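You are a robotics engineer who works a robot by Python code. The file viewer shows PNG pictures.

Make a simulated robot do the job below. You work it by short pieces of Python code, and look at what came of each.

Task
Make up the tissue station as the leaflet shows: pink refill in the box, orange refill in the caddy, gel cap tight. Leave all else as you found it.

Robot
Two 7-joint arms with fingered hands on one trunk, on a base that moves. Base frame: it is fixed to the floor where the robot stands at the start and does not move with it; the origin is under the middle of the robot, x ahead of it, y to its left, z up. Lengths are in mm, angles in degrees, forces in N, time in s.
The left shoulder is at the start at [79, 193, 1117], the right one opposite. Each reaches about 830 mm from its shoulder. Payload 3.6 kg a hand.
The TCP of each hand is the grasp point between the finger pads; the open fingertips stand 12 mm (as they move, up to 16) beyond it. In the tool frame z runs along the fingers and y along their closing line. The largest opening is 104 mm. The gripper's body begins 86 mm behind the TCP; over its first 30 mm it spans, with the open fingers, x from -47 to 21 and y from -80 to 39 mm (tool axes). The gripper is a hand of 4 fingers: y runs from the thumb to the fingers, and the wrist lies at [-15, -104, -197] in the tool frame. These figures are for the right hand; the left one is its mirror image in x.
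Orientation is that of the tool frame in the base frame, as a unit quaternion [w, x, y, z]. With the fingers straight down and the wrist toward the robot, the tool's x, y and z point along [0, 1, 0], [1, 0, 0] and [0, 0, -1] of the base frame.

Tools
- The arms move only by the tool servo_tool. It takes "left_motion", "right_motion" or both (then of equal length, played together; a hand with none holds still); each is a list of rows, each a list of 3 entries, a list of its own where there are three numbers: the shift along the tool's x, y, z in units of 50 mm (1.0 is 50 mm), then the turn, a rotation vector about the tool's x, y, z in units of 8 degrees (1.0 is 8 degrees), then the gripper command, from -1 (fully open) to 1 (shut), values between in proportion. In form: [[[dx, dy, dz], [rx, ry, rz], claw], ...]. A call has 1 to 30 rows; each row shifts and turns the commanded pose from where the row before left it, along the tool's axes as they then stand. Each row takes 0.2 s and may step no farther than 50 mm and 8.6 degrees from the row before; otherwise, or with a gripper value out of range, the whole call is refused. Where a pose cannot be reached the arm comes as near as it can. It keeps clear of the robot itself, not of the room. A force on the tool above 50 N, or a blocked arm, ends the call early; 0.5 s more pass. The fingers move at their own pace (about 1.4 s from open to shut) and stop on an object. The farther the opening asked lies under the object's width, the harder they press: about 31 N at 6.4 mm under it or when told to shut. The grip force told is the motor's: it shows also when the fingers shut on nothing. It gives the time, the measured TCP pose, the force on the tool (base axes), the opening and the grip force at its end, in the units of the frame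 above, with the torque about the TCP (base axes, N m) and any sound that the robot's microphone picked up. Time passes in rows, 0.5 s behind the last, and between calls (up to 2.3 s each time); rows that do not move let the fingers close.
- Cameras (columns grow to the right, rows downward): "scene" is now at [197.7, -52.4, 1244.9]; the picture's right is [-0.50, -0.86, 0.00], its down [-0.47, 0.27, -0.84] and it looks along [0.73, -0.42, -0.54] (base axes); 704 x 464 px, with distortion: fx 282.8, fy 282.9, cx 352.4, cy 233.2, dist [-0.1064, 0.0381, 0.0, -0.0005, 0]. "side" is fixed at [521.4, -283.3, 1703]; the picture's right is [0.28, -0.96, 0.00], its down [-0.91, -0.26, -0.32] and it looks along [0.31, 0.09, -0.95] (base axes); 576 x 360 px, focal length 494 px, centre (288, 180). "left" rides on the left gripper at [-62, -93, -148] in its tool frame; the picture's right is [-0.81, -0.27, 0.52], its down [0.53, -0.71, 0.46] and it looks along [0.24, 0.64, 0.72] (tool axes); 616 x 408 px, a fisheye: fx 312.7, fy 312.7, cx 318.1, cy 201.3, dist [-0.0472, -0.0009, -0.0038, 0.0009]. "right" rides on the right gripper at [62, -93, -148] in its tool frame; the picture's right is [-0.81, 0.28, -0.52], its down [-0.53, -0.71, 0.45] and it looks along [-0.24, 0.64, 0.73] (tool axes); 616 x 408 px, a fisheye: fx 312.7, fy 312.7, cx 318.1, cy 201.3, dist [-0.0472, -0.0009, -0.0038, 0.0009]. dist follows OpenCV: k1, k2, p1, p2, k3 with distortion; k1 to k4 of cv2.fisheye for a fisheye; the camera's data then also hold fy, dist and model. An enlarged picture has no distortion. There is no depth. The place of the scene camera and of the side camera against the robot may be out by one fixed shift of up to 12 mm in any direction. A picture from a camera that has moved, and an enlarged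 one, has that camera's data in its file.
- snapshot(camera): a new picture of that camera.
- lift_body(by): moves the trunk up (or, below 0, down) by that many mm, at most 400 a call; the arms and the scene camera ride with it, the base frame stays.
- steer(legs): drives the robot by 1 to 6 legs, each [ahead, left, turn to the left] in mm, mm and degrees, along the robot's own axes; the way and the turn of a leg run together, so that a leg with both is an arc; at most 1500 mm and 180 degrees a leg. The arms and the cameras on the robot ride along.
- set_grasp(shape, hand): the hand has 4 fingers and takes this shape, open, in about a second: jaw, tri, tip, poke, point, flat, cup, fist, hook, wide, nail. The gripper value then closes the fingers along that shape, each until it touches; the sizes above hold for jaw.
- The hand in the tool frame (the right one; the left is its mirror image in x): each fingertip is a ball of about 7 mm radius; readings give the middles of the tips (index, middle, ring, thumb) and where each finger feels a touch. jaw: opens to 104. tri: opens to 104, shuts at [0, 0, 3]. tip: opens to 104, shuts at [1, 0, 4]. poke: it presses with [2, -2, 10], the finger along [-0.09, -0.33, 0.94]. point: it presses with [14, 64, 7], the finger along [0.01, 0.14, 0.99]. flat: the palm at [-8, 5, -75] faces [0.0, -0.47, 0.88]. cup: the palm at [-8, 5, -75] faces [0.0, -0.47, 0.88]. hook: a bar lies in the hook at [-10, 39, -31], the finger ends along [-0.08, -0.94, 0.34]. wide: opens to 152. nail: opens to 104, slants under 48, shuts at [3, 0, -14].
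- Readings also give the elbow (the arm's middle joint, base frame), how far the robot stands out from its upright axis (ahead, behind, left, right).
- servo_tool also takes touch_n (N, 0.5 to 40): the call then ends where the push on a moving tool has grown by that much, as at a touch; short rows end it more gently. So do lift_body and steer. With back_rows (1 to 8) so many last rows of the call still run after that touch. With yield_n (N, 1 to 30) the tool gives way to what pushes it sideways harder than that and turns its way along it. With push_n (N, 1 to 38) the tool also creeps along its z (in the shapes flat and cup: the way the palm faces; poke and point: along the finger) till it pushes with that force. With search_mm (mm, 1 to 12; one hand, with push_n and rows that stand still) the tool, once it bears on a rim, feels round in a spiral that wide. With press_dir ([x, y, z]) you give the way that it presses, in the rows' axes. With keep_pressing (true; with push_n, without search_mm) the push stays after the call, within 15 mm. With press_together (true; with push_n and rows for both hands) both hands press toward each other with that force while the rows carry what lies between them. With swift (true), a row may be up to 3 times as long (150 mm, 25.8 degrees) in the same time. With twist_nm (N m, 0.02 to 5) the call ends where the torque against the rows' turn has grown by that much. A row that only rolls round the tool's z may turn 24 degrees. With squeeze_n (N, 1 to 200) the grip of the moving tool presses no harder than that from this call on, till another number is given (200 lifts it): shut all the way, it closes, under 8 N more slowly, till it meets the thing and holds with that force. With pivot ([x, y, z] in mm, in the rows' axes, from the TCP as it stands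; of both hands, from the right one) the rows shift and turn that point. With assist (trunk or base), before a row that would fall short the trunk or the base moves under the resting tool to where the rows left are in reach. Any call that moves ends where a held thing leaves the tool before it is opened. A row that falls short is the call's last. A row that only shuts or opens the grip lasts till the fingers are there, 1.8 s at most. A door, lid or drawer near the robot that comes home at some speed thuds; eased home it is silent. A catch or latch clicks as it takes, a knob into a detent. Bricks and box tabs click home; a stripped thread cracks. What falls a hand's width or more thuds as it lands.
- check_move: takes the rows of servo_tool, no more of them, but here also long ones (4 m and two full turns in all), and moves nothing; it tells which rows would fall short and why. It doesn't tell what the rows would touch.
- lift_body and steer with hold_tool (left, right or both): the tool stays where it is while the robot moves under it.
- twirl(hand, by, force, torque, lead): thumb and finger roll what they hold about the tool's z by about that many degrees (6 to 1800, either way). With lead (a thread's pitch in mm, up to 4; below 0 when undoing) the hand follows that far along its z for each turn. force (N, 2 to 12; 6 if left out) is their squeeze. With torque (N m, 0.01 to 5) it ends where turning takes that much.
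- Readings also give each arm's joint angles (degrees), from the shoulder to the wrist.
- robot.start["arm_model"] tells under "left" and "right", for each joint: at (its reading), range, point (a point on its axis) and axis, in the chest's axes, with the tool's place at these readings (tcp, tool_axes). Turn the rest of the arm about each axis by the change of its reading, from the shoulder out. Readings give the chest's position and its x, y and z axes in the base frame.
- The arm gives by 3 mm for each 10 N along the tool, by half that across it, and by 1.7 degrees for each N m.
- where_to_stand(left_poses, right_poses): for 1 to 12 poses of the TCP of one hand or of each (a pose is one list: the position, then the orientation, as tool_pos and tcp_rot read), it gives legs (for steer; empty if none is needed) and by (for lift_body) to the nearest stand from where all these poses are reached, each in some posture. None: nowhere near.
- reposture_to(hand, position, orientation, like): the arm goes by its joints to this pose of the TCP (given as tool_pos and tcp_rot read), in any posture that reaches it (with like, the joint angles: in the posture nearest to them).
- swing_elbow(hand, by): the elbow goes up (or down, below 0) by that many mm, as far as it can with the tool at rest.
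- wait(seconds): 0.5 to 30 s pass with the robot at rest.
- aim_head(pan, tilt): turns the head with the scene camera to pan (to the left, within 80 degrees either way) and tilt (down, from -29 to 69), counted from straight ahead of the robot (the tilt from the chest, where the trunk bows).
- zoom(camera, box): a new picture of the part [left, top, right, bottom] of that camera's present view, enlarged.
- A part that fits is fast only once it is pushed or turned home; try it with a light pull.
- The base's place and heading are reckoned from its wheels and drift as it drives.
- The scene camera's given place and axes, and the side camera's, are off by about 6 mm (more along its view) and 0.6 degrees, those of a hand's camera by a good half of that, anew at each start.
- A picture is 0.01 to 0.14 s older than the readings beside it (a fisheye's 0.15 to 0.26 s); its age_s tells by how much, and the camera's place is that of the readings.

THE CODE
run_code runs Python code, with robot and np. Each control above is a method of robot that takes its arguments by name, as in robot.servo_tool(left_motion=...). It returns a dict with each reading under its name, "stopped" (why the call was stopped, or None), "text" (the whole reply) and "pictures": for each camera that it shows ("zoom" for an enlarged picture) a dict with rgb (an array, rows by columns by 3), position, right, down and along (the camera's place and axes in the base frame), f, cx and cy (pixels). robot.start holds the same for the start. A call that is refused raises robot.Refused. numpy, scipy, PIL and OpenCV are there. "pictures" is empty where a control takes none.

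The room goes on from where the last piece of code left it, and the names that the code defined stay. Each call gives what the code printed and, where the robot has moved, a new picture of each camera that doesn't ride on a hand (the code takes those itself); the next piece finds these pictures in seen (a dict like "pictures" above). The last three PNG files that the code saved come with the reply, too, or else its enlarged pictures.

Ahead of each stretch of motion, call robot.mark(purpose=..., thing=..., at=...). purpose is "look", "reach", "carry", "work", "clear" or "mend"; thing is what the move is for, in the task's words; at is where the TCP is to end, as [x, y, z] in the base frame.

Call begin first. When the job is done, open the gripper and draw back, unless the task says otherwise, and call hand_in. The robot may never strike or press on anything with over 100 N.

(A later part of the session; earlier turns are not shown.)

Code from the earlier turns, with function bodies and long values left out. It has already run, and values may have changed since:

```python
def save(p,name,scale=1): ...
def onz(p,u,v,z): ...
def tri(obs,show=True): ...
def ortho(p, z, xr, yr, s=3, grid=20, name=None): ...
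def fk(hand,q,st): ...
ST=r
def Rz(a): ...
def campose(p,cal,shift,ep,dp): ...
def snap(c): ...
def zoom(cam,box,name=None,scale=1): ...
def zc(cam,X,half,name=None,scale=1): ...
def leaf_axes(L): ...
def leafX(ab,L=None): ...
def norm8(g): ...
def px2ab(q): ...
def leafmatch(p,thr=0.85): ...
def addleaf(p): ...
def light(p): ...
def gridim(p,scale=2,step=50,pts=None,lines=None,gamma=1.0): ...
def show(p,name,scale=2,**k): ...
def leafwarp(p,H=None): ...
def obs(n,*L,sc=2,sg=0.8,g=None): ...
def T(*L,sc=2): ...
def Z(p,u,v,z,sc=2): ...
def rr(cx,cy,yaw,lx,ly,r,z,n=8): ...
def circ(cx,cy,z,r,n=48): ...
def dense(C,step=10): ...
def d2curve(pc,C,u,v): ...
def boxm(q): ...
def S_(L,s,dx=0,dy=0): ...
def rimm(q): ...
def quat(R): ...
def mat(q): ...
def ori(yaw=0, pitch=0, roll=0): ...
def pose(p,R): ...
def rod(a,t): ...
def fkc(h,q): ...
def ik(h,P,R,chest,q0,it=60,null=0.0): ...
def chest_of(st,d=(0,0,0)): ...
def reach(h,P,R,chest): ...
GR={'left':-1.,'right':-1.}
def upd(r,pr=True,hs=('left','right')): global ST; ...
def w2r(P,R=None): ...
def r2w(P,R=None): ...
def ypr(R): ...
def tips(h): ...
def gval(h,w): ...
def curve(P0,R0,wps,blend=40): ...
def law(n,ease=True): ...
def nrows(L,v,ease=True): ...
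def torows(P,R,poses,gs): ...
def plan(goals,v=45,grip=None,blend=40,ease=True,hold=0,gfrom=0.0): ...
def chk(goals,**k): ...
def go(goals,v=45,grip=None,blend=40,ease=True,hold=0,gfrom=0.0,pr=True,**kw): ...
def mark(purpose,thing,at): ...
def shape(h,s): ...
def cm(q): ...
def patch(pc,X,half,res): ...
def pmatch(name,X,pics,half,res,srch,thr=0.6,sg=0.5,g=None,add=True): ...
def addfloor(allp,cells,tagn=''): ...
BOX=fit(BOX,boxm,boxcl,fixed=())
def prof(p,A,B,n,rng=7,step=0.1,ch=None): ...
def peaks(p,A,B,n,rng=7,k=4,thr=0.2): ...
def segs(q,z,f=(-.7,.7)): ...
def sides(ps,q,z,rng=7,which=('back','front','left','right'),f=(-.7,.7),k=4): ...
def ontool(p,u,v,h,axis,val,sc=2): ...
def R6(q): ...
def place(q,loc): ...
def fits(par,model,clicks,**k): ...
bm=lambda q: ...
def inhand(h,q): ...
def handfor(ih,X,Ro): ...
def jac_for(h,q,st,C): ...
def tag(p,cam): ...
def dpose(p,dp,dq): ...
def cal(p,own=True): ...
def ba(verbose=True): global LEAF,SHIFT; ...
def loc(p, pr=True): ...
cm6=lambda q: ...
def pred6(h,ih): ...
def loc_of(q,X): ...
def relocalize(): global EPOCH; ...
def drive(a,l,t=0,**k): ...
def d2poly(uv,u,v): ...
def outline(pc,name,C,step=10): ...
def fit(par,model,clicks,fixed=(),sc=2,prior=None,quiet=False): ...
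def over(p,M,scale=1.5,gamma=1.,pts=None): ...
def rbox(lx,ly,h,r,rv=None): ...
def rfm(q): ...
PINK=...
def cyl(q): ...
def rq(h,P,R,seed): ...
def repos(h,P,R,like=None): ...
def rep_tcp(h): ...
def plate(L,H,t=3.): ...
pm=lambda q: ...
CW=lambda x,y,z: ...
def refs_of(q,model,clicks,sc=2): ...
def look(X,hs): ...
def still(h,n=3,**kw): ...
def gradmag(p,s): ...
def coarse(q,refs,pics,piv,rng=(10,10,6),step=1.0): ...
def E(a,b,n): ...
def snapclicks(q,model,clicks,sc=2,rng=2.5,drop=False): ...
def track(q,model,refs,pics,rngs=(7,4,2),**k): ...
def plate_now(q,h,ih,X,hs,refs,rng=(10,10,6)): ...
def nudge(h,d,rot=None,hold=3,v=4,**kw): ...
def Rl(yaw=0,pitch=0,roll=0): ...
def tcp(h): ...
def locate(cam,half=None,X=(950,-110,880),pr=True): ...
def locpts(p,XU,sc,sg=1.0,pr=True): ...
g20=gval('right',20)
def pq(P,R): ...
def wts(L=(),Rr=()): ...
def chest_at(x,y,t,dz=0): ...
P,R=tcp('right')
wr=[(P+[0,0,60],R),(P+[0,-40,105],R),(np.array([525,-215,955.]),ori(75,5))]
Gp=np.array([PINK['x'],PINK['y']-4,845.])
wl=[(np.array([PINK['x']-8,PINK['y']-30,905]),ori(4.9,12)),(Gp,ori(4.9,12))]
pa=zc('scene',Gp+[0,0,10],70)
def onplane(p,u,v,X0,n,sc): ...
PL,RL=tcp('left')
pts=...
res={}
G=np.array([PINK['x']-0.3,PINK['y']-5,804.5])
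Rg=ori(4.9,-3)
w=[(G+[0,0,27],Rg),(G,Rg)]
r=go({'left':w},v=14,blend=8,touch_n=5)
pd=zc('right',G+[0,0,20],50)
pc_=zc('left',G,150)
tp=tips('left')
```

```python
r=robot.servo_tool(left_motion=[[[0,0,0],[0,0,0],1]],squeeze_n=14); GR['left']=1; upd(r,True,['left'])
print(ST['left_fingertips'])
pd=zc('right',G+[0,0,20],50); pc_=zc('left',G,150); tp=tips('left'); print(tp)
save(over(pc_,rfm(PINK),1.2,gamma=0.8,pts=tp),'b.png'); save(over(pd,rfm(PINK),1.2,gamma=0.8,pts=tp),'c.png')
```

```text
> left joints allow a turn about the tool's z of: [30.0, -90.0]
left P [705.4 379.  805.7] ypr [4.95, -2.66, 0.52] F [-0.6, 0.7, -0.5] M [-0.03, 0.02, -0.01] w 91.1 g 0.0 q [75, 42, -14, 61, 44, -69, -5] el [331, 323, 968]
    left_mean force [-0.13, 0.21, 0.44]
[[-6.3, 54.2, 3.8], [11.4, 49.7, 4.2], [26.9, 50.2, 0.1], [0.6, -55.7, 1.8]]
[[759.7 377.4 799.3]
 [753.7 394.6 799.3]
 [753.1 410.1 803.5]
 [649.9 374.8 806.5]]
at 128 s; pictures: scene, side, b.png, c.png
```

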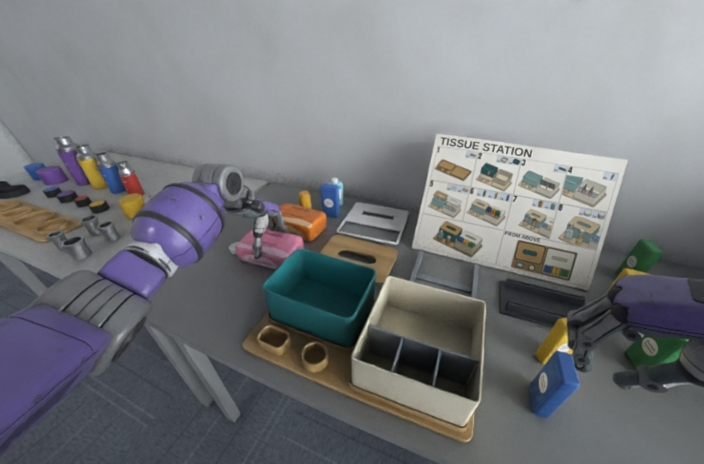

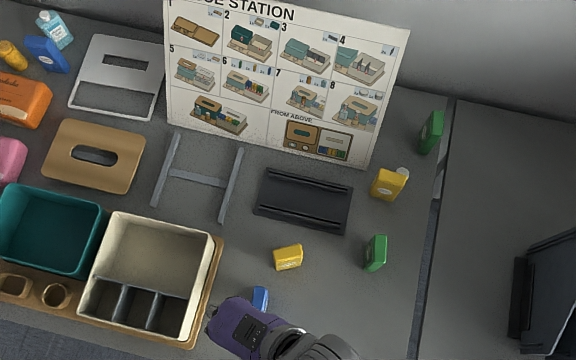

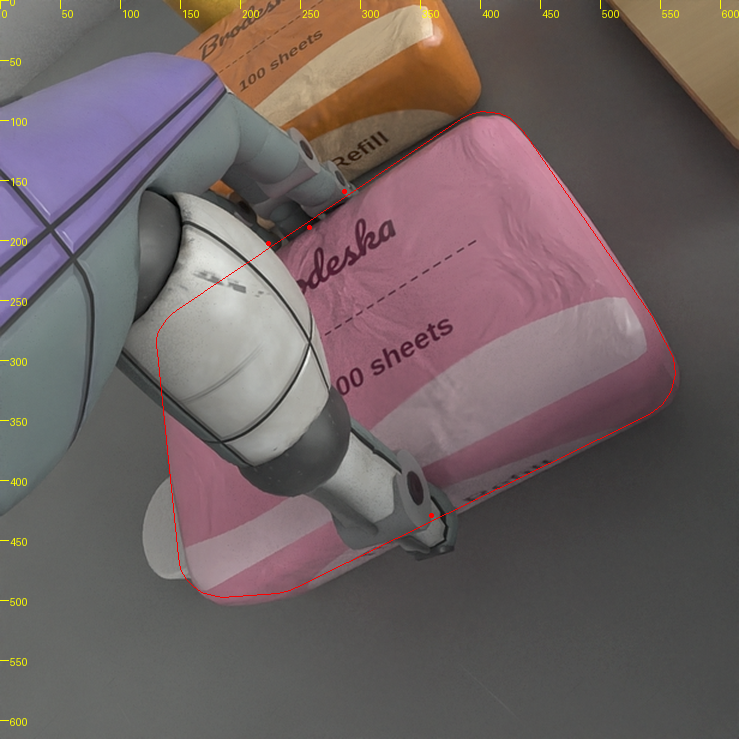

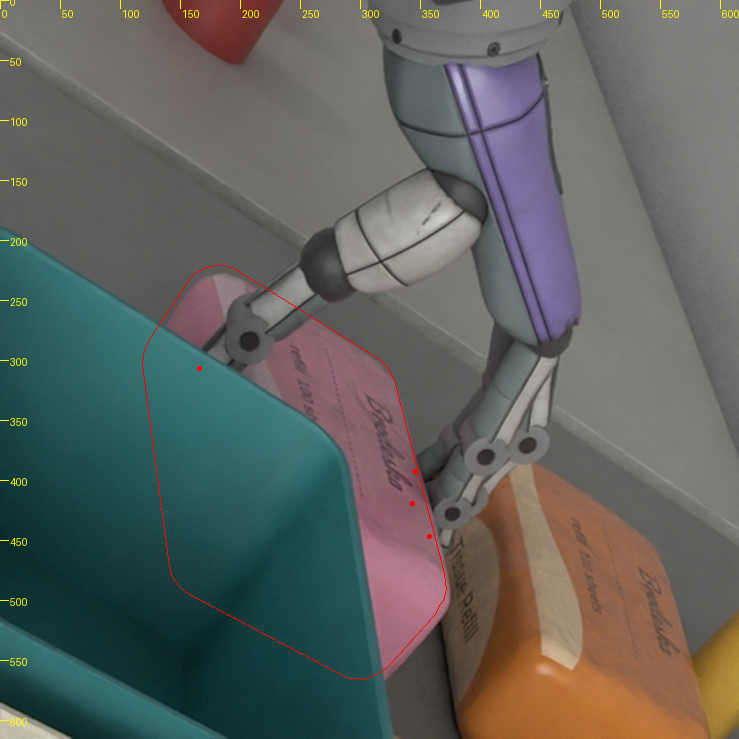

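```python
print(r['text'])
r=robot.wait(seconds=0.5); upd(r,True,['left']); print(ST['left_fingertips'])
pd=zc('right',G+[0,0,10],32); pc_=zc('left',G,150); tp=tips('left'); print(tp)
save(over(pc_,rfm(PINK),1.2,gamma=0.8,pts=tp),'b.png'); save(over(pd,rfm(PINK),1.2,gamma=0.8,pts=tp),'c.png')
```

```text
t: 127.8
left_tool_pos: [705.6, 379.7, 805.7]
left_tcp_rot: [-0.019, 0.676, 0.736, -0.014]
left_ft_force: [-0.6, 0.7, -0.5]
left_mean force: [-0.13, 0.21, 0.44]
left_moment: [-0.03, 0.02, -0.01]
left_width: 91.1
left_grasp_force: 0.0
left_shape: jaw
left_fingertips: [[-6.3, 54.2, 3.8], [11.4, 49.7, 4.2], [26.9, 50.2, 0.1], [0.6, -55.7, 1.8]]
left_joint angles: [74.9, 42.3, -14.0, 61.4, 43.7, -68.7, -5.3]
left_elbow: [331.0, 323.3, 967.7]
right_tool_pos: [522.3, -217.5, 950.6]
right_tcp_rot: [0.007, 0.131, 0.99, 0.044]
right_ft_force: [-0.4, 0.1, 0.3]
right_mean force: [-0.06, 0.22, 0.06]
right_moment: [0.0, 0.0, -0.01]
right_width: 21.6
right_grasp_force: 0.0
right_shape: tri
right_fingertips: [[8.8, 16.5, 4.3], [-8.7, 16.9, 3.6], [-24.9, -7.1, -55.6], [-0.1, -18.2, 3.3]]
right_joint angles: [94.1, 60.8, -52.1, 116.8, 101.1, -69.0, -24.9]
right_elbow: [311.3, -531.1, 1050.9]
left joints allow a turn about the tool's z of: [30.0, -90.0]
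trunk travel left (down, up): [-349.0, 187.0]
robot x, y, heading: [70.6, -80.1, -0.2]
stands out: [711.0, 274.0, 517.0, 530.0]
chest position: [130.8, -80.0, 1128.0]
chest axes: [[0.8512, 0.0, -0.5248], [0.0001, 1.0, 0.0], [0.5248, 0.0, 0.8512]]
head pan, tilt: [25.1, 35.0]
left P [705.5 379.  805.5] ypr [4.86, -2.82, 0.36] F [0.8, 0.1, 0.3] M [-0.01, 0.03, -0.01] w 88.0 g 0.1 q [75, 42, -14, 61, 44, -69, -5] el [332, 317, 965]
    left_mean force [0.24, 0.34, 0.32]
[[-6.0, 55.5, 4.0], [11.1, 45.3, 4.4], [26.9, 45.2, -0.5], [-0.7, -57.7, 1.6]]
[[761.1 377.7 798.7]
 [749.4 393.9 798.9]
 [748.3 409.6 803.9]
 [648.1 373.4 806.7]]
at 128 s; pictures: scene, side, b.png, c.png
```

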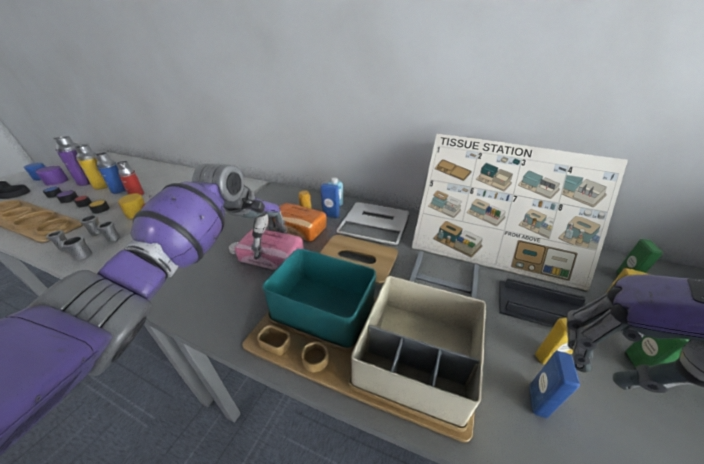

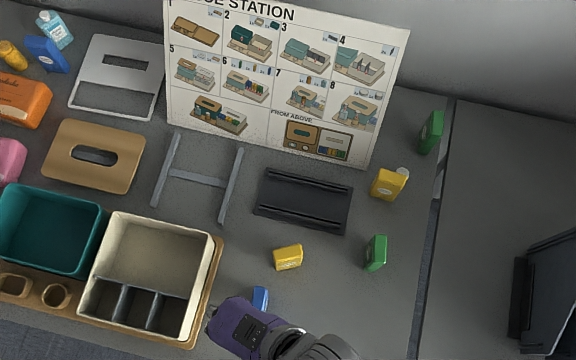

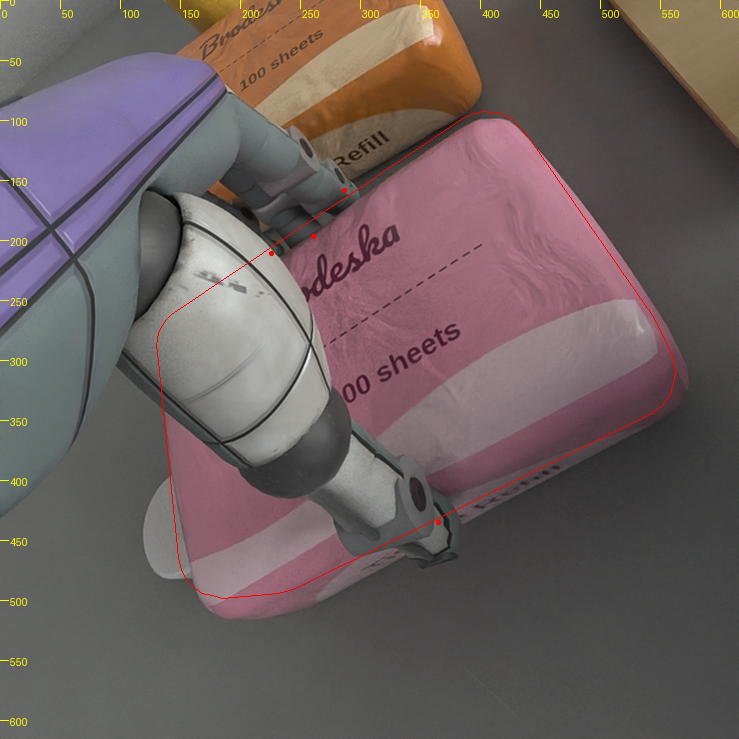

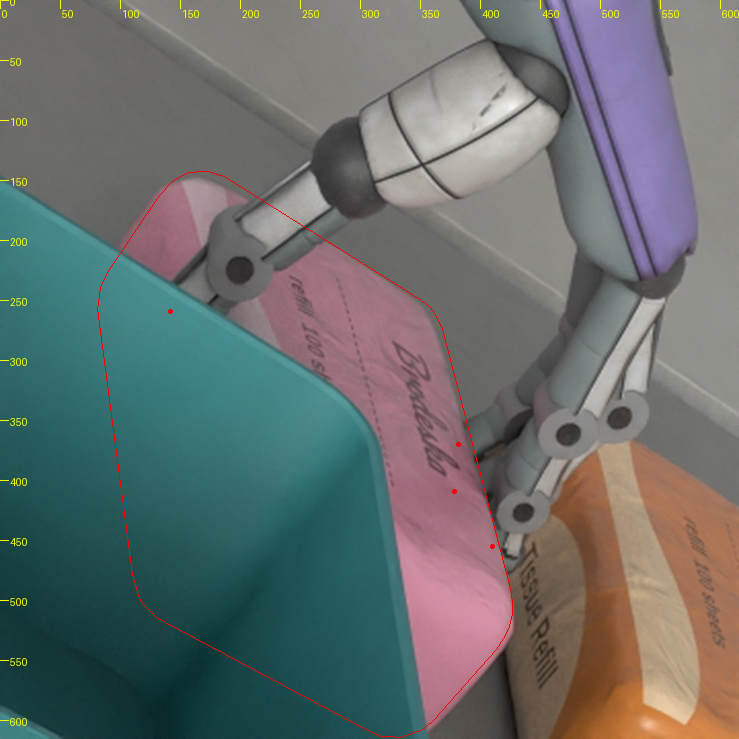

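```python
r=robot.wait(seconds=0.5); upd(r,True,['left']); print(ST['left_fingertips'])
pa=zc('scene',G+[0,0,0],55); pc_=zc('left',G+[45,10,0],60); pb=zc('side',G,48); tp=tips('left'); print(tp)
save(over(pa,rfm(PINK),1.4,gamma=0.8,pts=tp),'a.png'); save(over(pc_,rfm(PINK),1.2,gamma=0.7,pts=tp),'b.png'); save(over(pb,rfm(PINK),1.2,gamma=0.8,pts=tp),'c.png')
```

```text
left P [705.5 378.9 805.4] ypr [4.86, -2.82, 0.36] F [-0.1, 0.0, -0.1] M [-0.02, 0.05, -0.01] w 87.5 g 0.1 q [75, 42, -14, 61, 44, -69, -5] el [332, 317, 965]
    left_mean force [0.01, 0.02, 0.19]
[[-6.0, 55.5, 4.0], [11.2, 43.1, 4.2], [27.4, 42.2, -0.3], [-1.3, -57.5, 0.4]]
[[761.1 377.6 798.6]
 [747.3 393.7 799.2]
 [745.2 409.8 803.8]
 [648.4 372.7 807.8]]
at 129 s; pictures: scene, side, a.png, b.png, c.png
```

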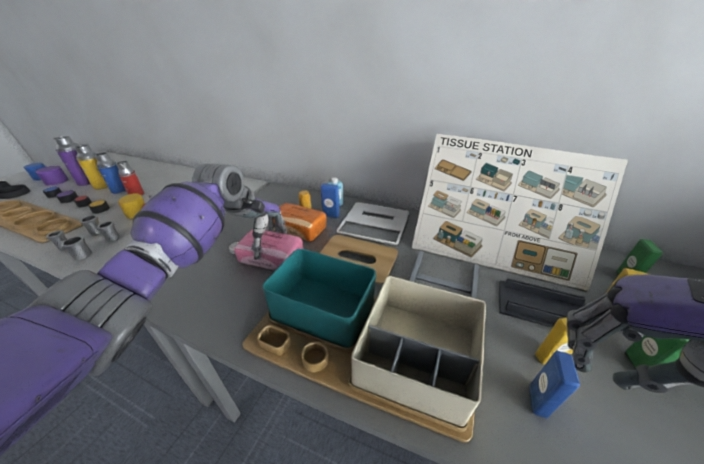

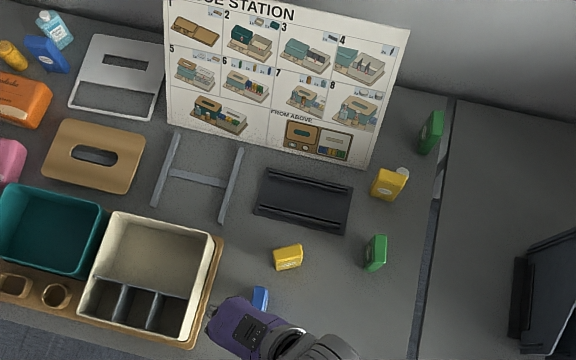

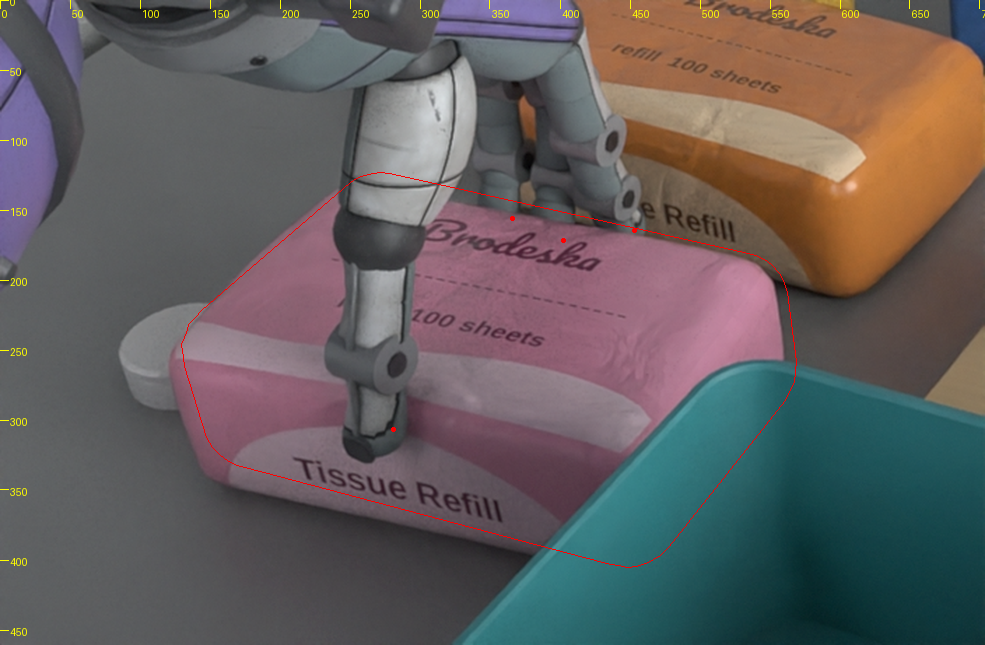

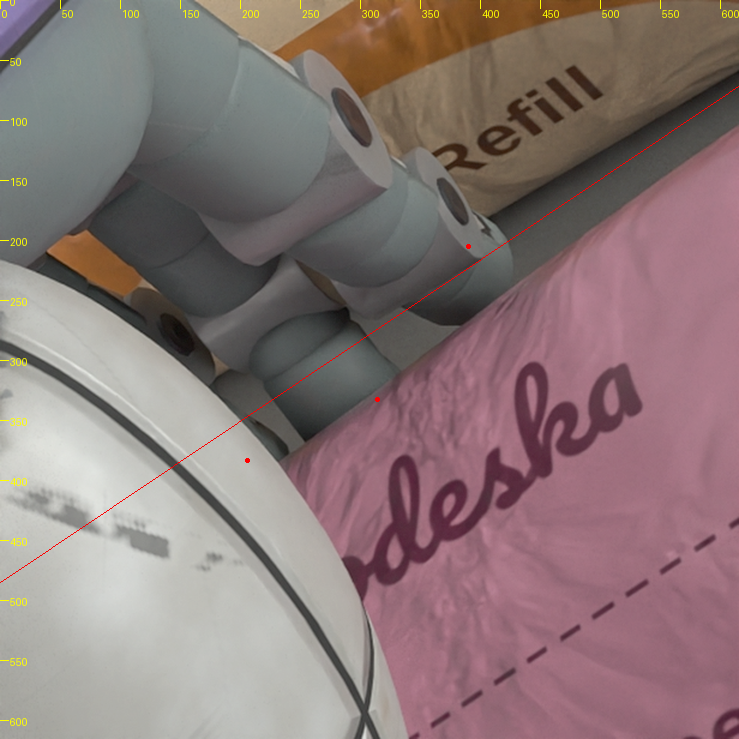

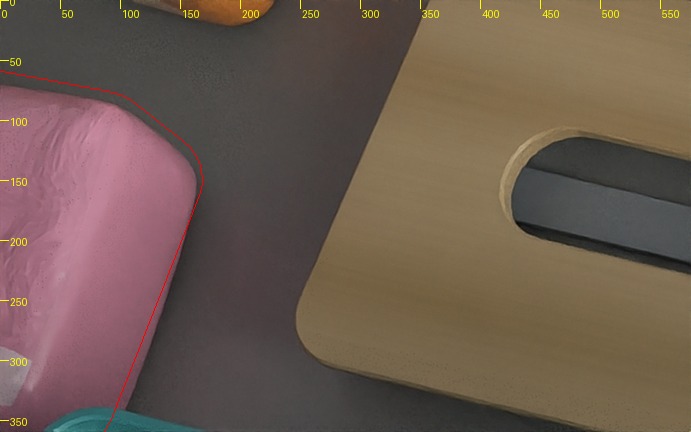

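```python
r=robot.wait(seconds=1.0); upd(r,True,['left']); print(ST['left_fingertips'],ST['t'])
pa=zc('scene',G+[0,0,0],55); pc_=zc('left',G+[0,0,0],150); pb=zc('side',G,48); tp=tips('left'); print(tp)
save(over(pa,rfm(PINK),1.4,gamma=0.8,pts=tp),'a.png'); save(over(pc_,rfm(PINK),1.2,gamma=0.7,pts=tp),'b.png'); save(over(pb,rfm(PINK),1.2,gamma=0.8,pts=tp),'c.png')
```

```text
left P [704.  379.1 805.8] ypr [4.79, -3.07, 0.29] F [0.3, 0.4, 2.1] M [0.01, 0.06, 0.01] w 88.5 g 14.1 q [75, 42, -14, 61, 44, -69, -5] el [332, 319, 964]
    left_mean force [-0.23, -0.01, 1.04]
[[-5.3, 47.6, 6.2], [10.8, 44.8, 4.0], [27.6, 44.9, 0.2], [-0.9, -50.5, 2.3]] 129.9
[[751.5 377.8 797. ]
 [747.5 393.6 799.5]
 [746.4 410.3 803.3]
 [653.7 374.  806.2]]
at 130 s; pictures: scene, side, a.png, b.png, c.png
```

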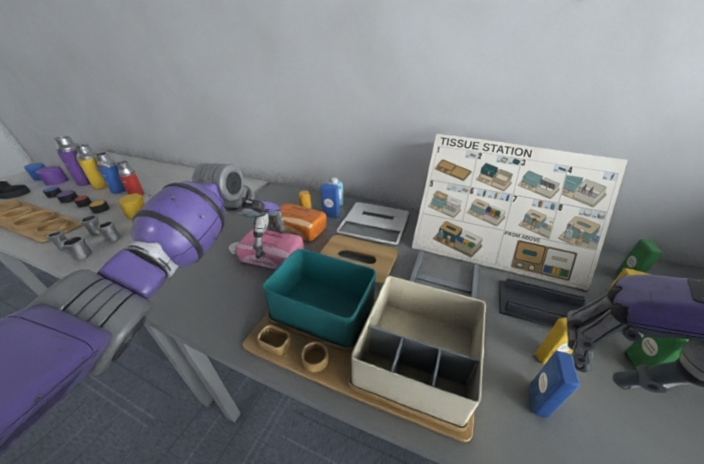

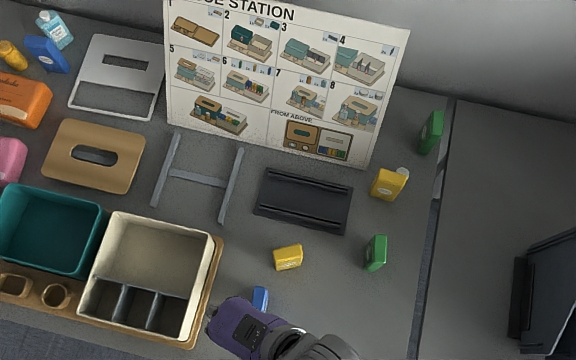

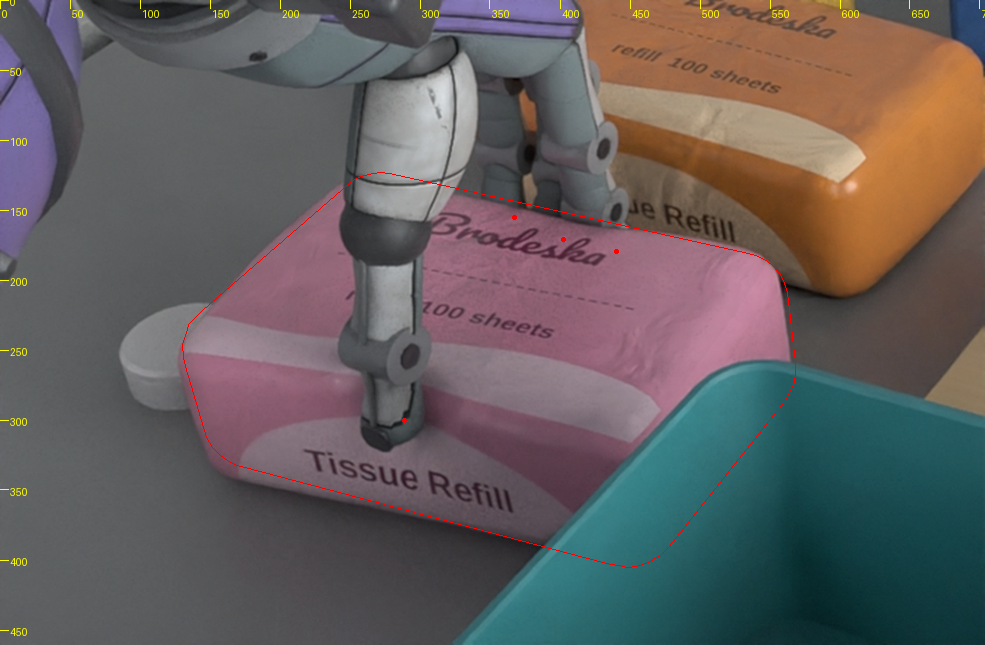

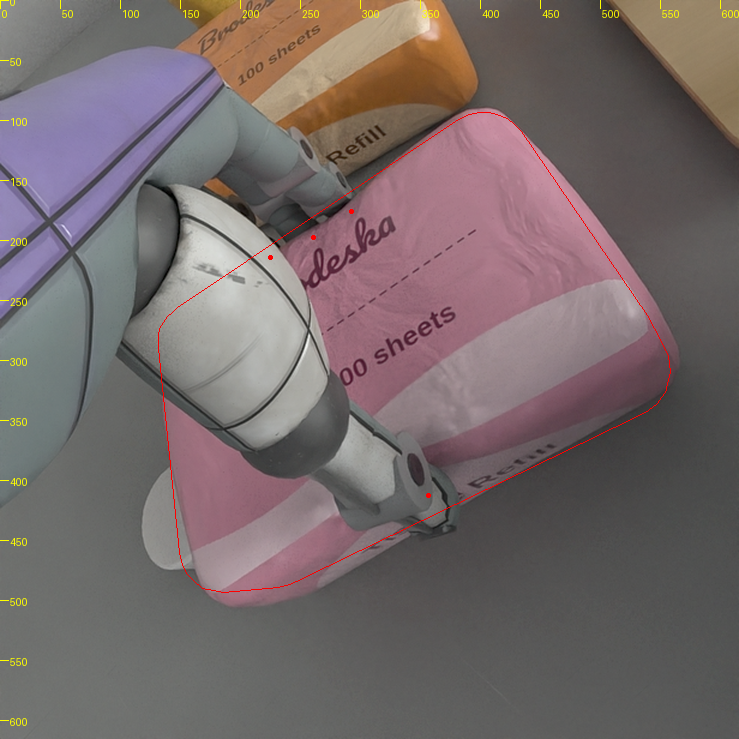

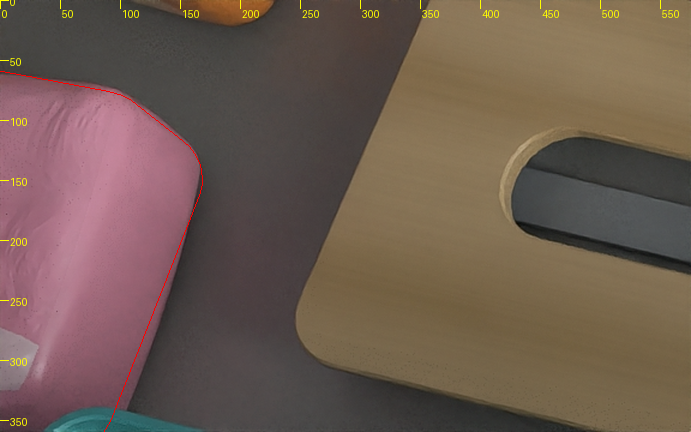

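```python
P,R=tcp('left')
mark('carry','pink refill',[600,170,825])
r=go({'left':[(P+[0,0,30],R)]},v=14,hold=2)
print(ST['left_fingertips'])
pa=zc('scene',G+[0,0,25],55); pc_=zc('left',G+[0,0,30],150); pd=zc('right',G+[0,0,30],40); pb=zc('side',G,48); tp=tips('left'); print(tp)
q=dict(PINK,z=PINK['z']+30)
save(over(pa,rfm(q),1.4,gamma=0.8,pts=tp),'a.png'); save(over(pc_,rfm(q),1.2,gamma=0.7,pts=tp),'b.png'); save(over(pd,rfm(q),1.2,gamma=0.8,pts=tp),'c.png')
```

```text
> left joints allow a turn about the tool's z of: [40.0, -90.0]
left P [704.1 381.  834.8] ypr [5.03, -2.82, 0.37] F [-0.9, 0.2, -0.9] M [0.0, -0.01, -0.01] w 87.8 g 13.9 q [77, 43, -14, 64, 44, -73, -4] el [334, 322, 971]
    left_mean force [0.13, 0.23, -1.38]
[[-5.8, 46.9, 5.6], [10.8, 44.8, 4.0], [28.4, 44.2, -0.8], [-1.5, -49.8, 2.9]]
[[751.  379.3 826.9]
 [747.6 395.7 828.7]
 [745.7 413.1 833.6]
 [654.6 375.1 834.3]]
at 131 s; pictures: scene, side, a.png, b.png, c.png
```

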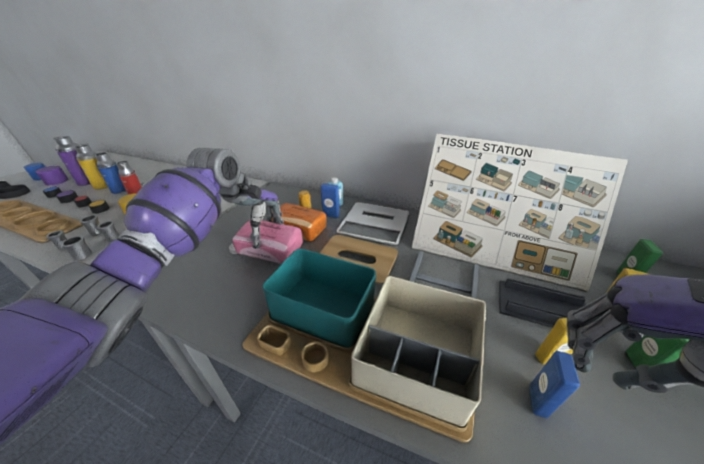

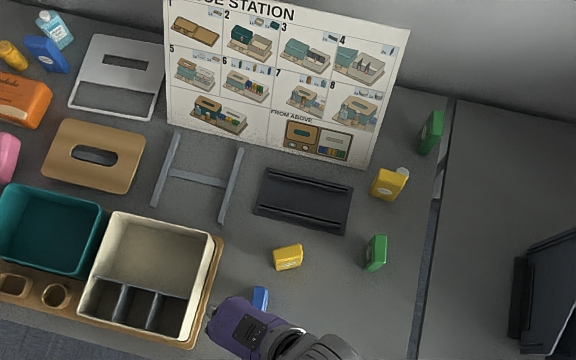

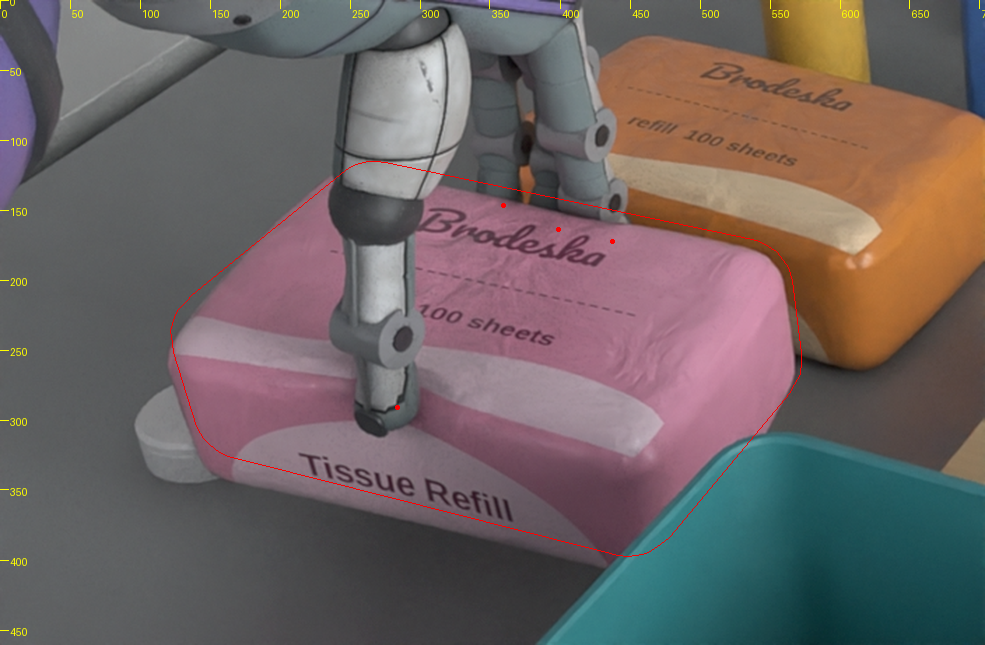

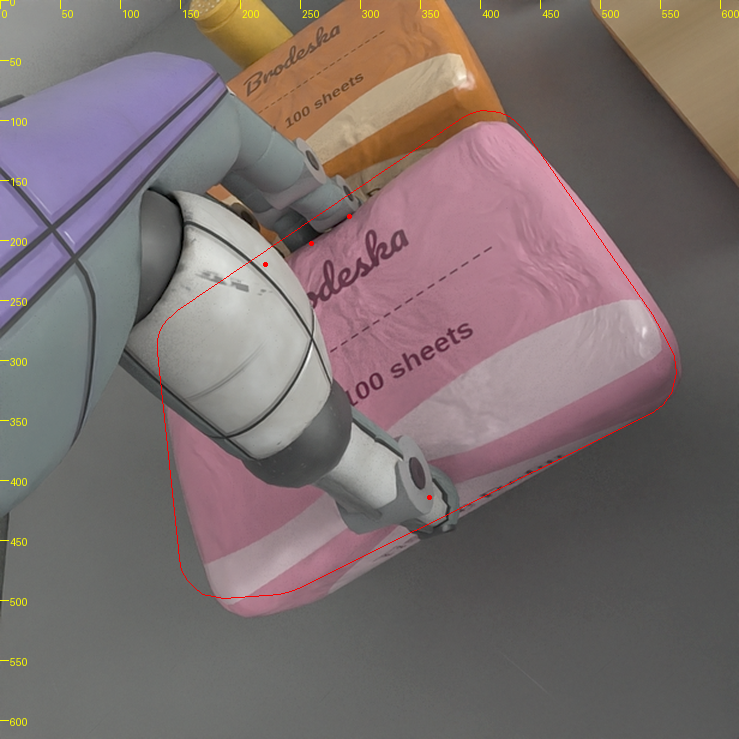

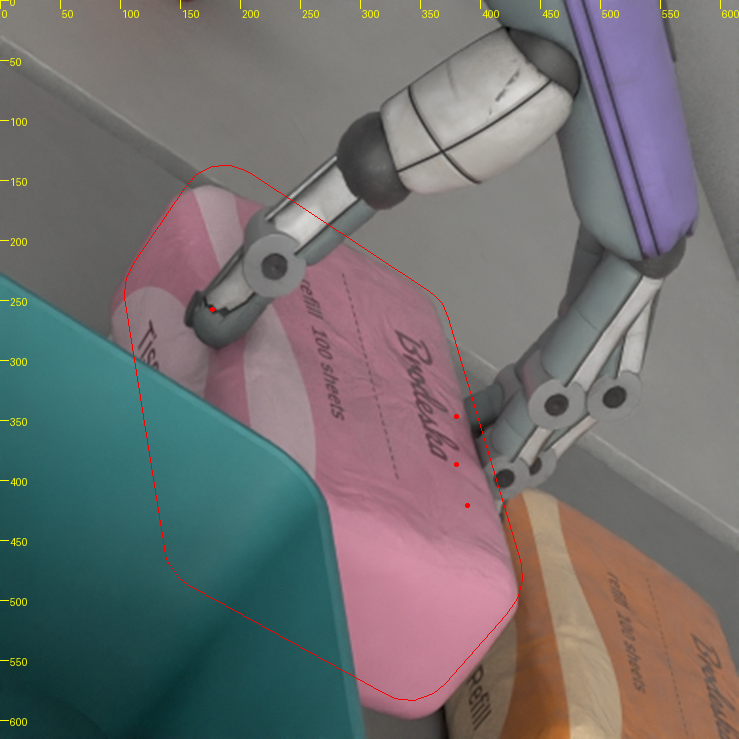

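```python
P,R=tcp('left')
Rb=ori(-0.3,-3); H=np.array([603.5,171,917.])
w=[(P+[0,0,92],R),(np.array([640,250,930.]),Rb),(H,Rb)]
chk({'left':w+[(H-[0,0,100],Rb)]})
r=go({'left':w},v=36,hold=1)
print(ST['left_fingertips'])
Xb=np.array([600,176,880.])
pa=zc('scene',Xb,85); pb=zc('side',Xb,85); pd=zc('right',Xb,85); tp=tips('left'); print(tp)
P,R=tcp('left')
q=dict(PINK,x=P[0]-5,y=P[1]+5,z=P[2]-45,a=2)
M=dict(rfm(q)); M.update(boxm(BOX))
save(over(pa,M,1.4,gamma=0.8,pts=tp),'a.png'); save(over(pb,M,1.4,gamma=0.7,pts=tp),'b.png'); save(over(pd,M,1.2,gamma=0.8,pts=tp),'c.png')
```

```text
12 rows: every row is in reach
left fingertips at the last pose, as now bent (base frame): [[649.0, 164.0, 809.0], [647.0, 181.0, 812.0], [646.0, 198.0, 816.0], [552.0, 170.0, 818.0]]
  > left joints allow a turn about the tool's z of: [190.0, -140.0]
left P [601.9 169.1 917.8] ypr [-0.34, -3.16, -0.09] F [1.0, -0.3, -0.6] M [0.0, 0.03, 0.01] w 87.8 g 14.1 q [69, 40, -17, 116, 41, -103, 29] el [319, 312, 941]
[[-5.8, 46.9, 5.6], [10.8, 44.8, 4.0], [28.4, 44.2, -0.8], [-1.5, -49.8, 2.9]]
[[648.4 163.  909.6]
 [646.5 179.6 911.3]
 [646.2 197.2 916.1]
 [552.  167.8 917.7]]
at 134 s; pictures: scene, side, a.png, b.png, c.png
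```

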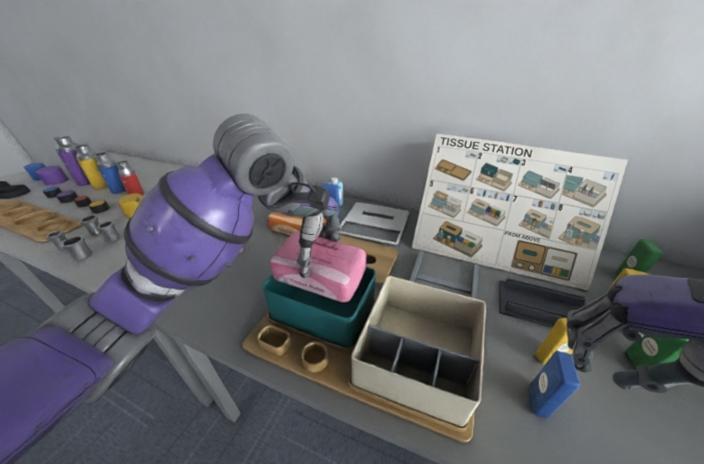

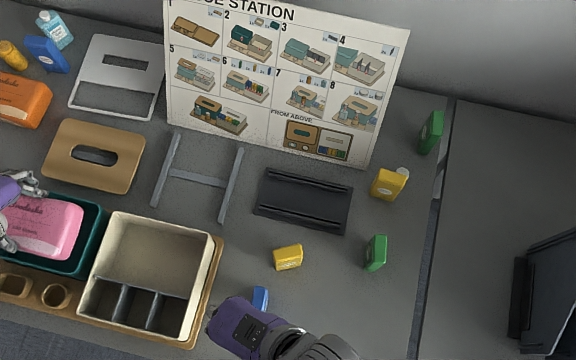

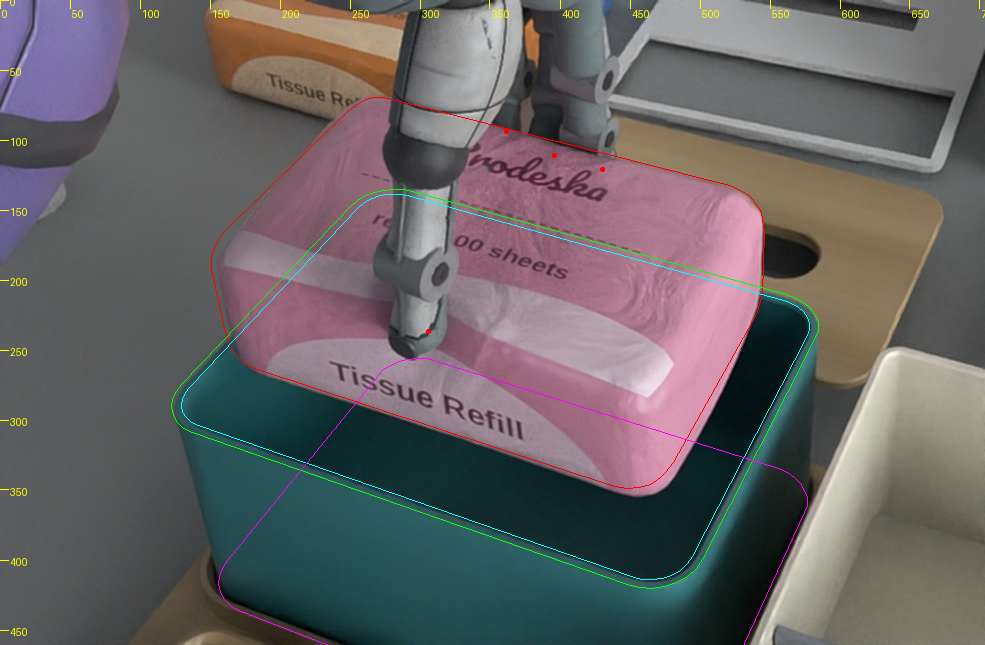

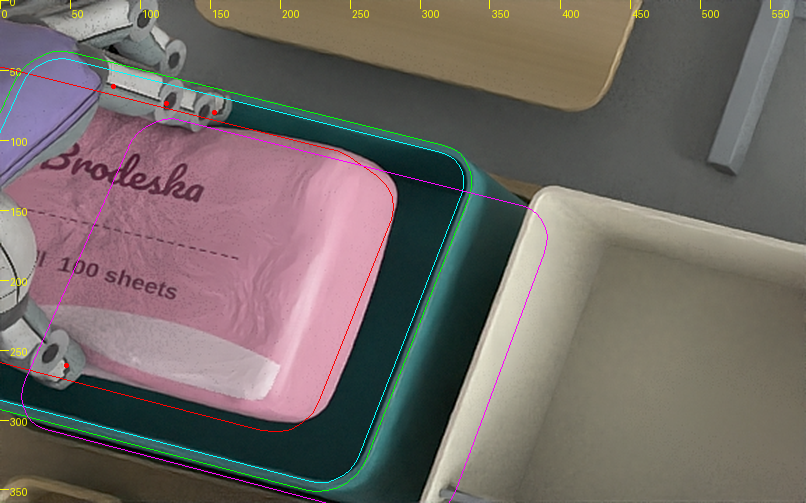

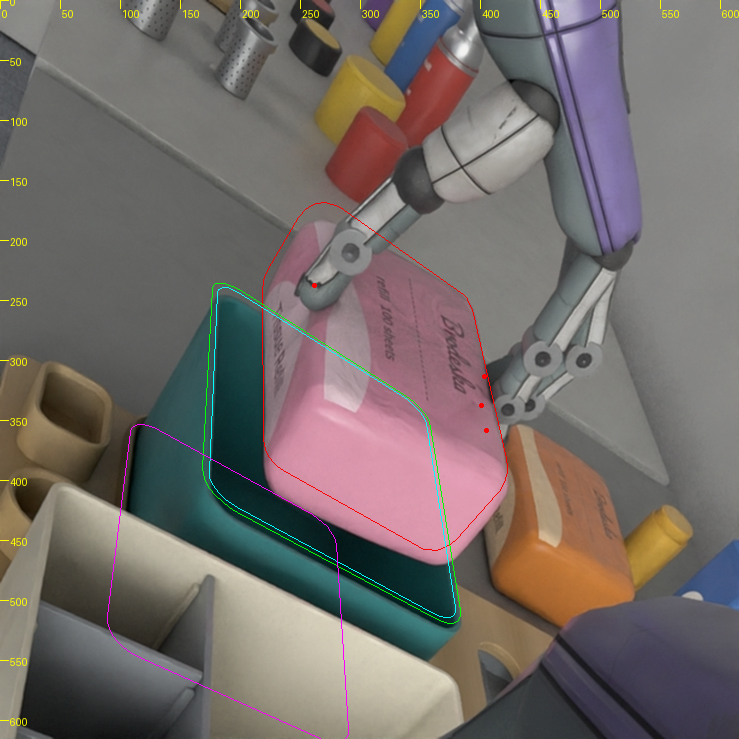

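```python
PL,RL=tcp('left')
for k,(u,v,x) in {'iPIP':(542,358,-15),'iDIP':(508,408,-14),'oPIP_m':(583,360,2),'oPIP_r':(583,360,19),'oDIP_m':(528,405,2),'oDIP_r':(528,405,19),'tIP':(350,252,-9),'ttip':(320,290,0)}.items():
    X=onplane(pd,u,v,PL+RL[:,0]*x,RL[:,0],1.2); print(k,np.round(X,1))
for nm,(a,b) in {'iPIP':((166,104),(542,358)),'iDIP':((205,112),(508,408)),'o1':((140,20),(583,360)),'o2':((174,60),(528,405)),'tIP':((50,353),(350,252))}.items():
    print(nm,tri([(cal(pb),a[0]/1.4,a[1]/1.4),(cal(pd),b[0]/1.2,b[1]/1.2)]))
pe=zc('side',[650,190,930],40); show(pe,'a.png',1.5,gamma=0.8)
```

```text
iPIP [642.7 153.9 950. ]
iDIP [645.9 154.8 925.6]
oPIP_m [665.5 170.7 953.7]
oPIP_r [673.7 187.7 948.8]
oDIP_m [659.6 170.7 925.8]
oDIP_r [667.6 187.7 919.9]
tIP [554.7 160.4 938.5]
ttip [555.3 169.3 917. ]
[641.8 156.  949.8] res [1.7 1.7]
iPIP [641.8 156.  949.8]
[646.  157.  925.1] res [0.8 0.8]
iDIP [646.  157.  925.1]
[666.  175.5 952.7] res [1.6 1.6]
o1 [666.  175.5 952.7]
[660.7 175.6 924.3] res [1.1 1.1]
o2 [660.7 175.6 924.3]
[554.5 162.8 937.9] res [0.9 0.9]
tIP [554.5 162.8 937.9]
at 134 s; pictures: a.png
```

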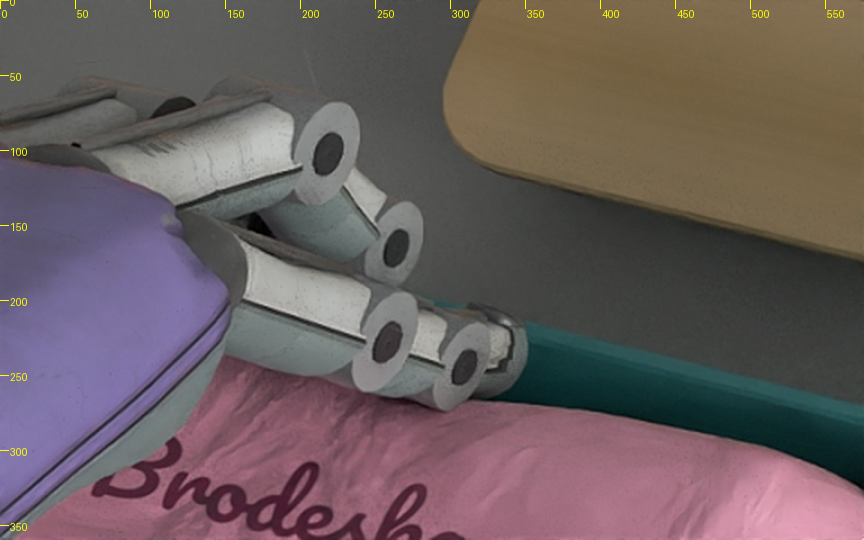

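```python
P,R=tcp('left')
E=np.array([600.0,173.0,862.])
mark('carry','pink refill',E.tolist())
r=go({'left':[(np.array([600.3,173,905.]),R),(E,R)]},v=10,blend=5,touch_n=3,hold=1)
pa=zc('scene',Xb-[0,0,30],85); pb=zc('side',Xb-[0,0,30],75); pd=zc('right',Xb-[0,0,20],70); tp=tips('left'); print(tp)
M=boxm(BOX)
save(over(pa,{},1.4,gamma=0.8,pts=tp),'a.png'); save(over(pb,{},1.4,gamma=0.7,pts=tp),'b.png'); save(over(pd,{},1.2,gamma=0.8,pts=tp),'c.png')
```

```text
> left joints allow a turn about the tool's z of: [200.0, -40.0]
left P [600. 174. 861.] ypr [-0.34, -3.16, -0.09] F [-1.1, 0.4, -1.0] M [0.02, -0.02, 0.02] w 87.8 g 14.1 q [60, 41, -17, 116, 38, -94, 28] el [289, 314, 915]
[[646.5 168.  852.8]
 [644.6 184.6 854.5]
 [644.3 202.2 859.3]
 [550.1 172.8 860.9]]
at 137 s; pictures: scene, side, a.png, b.png, c.png
```

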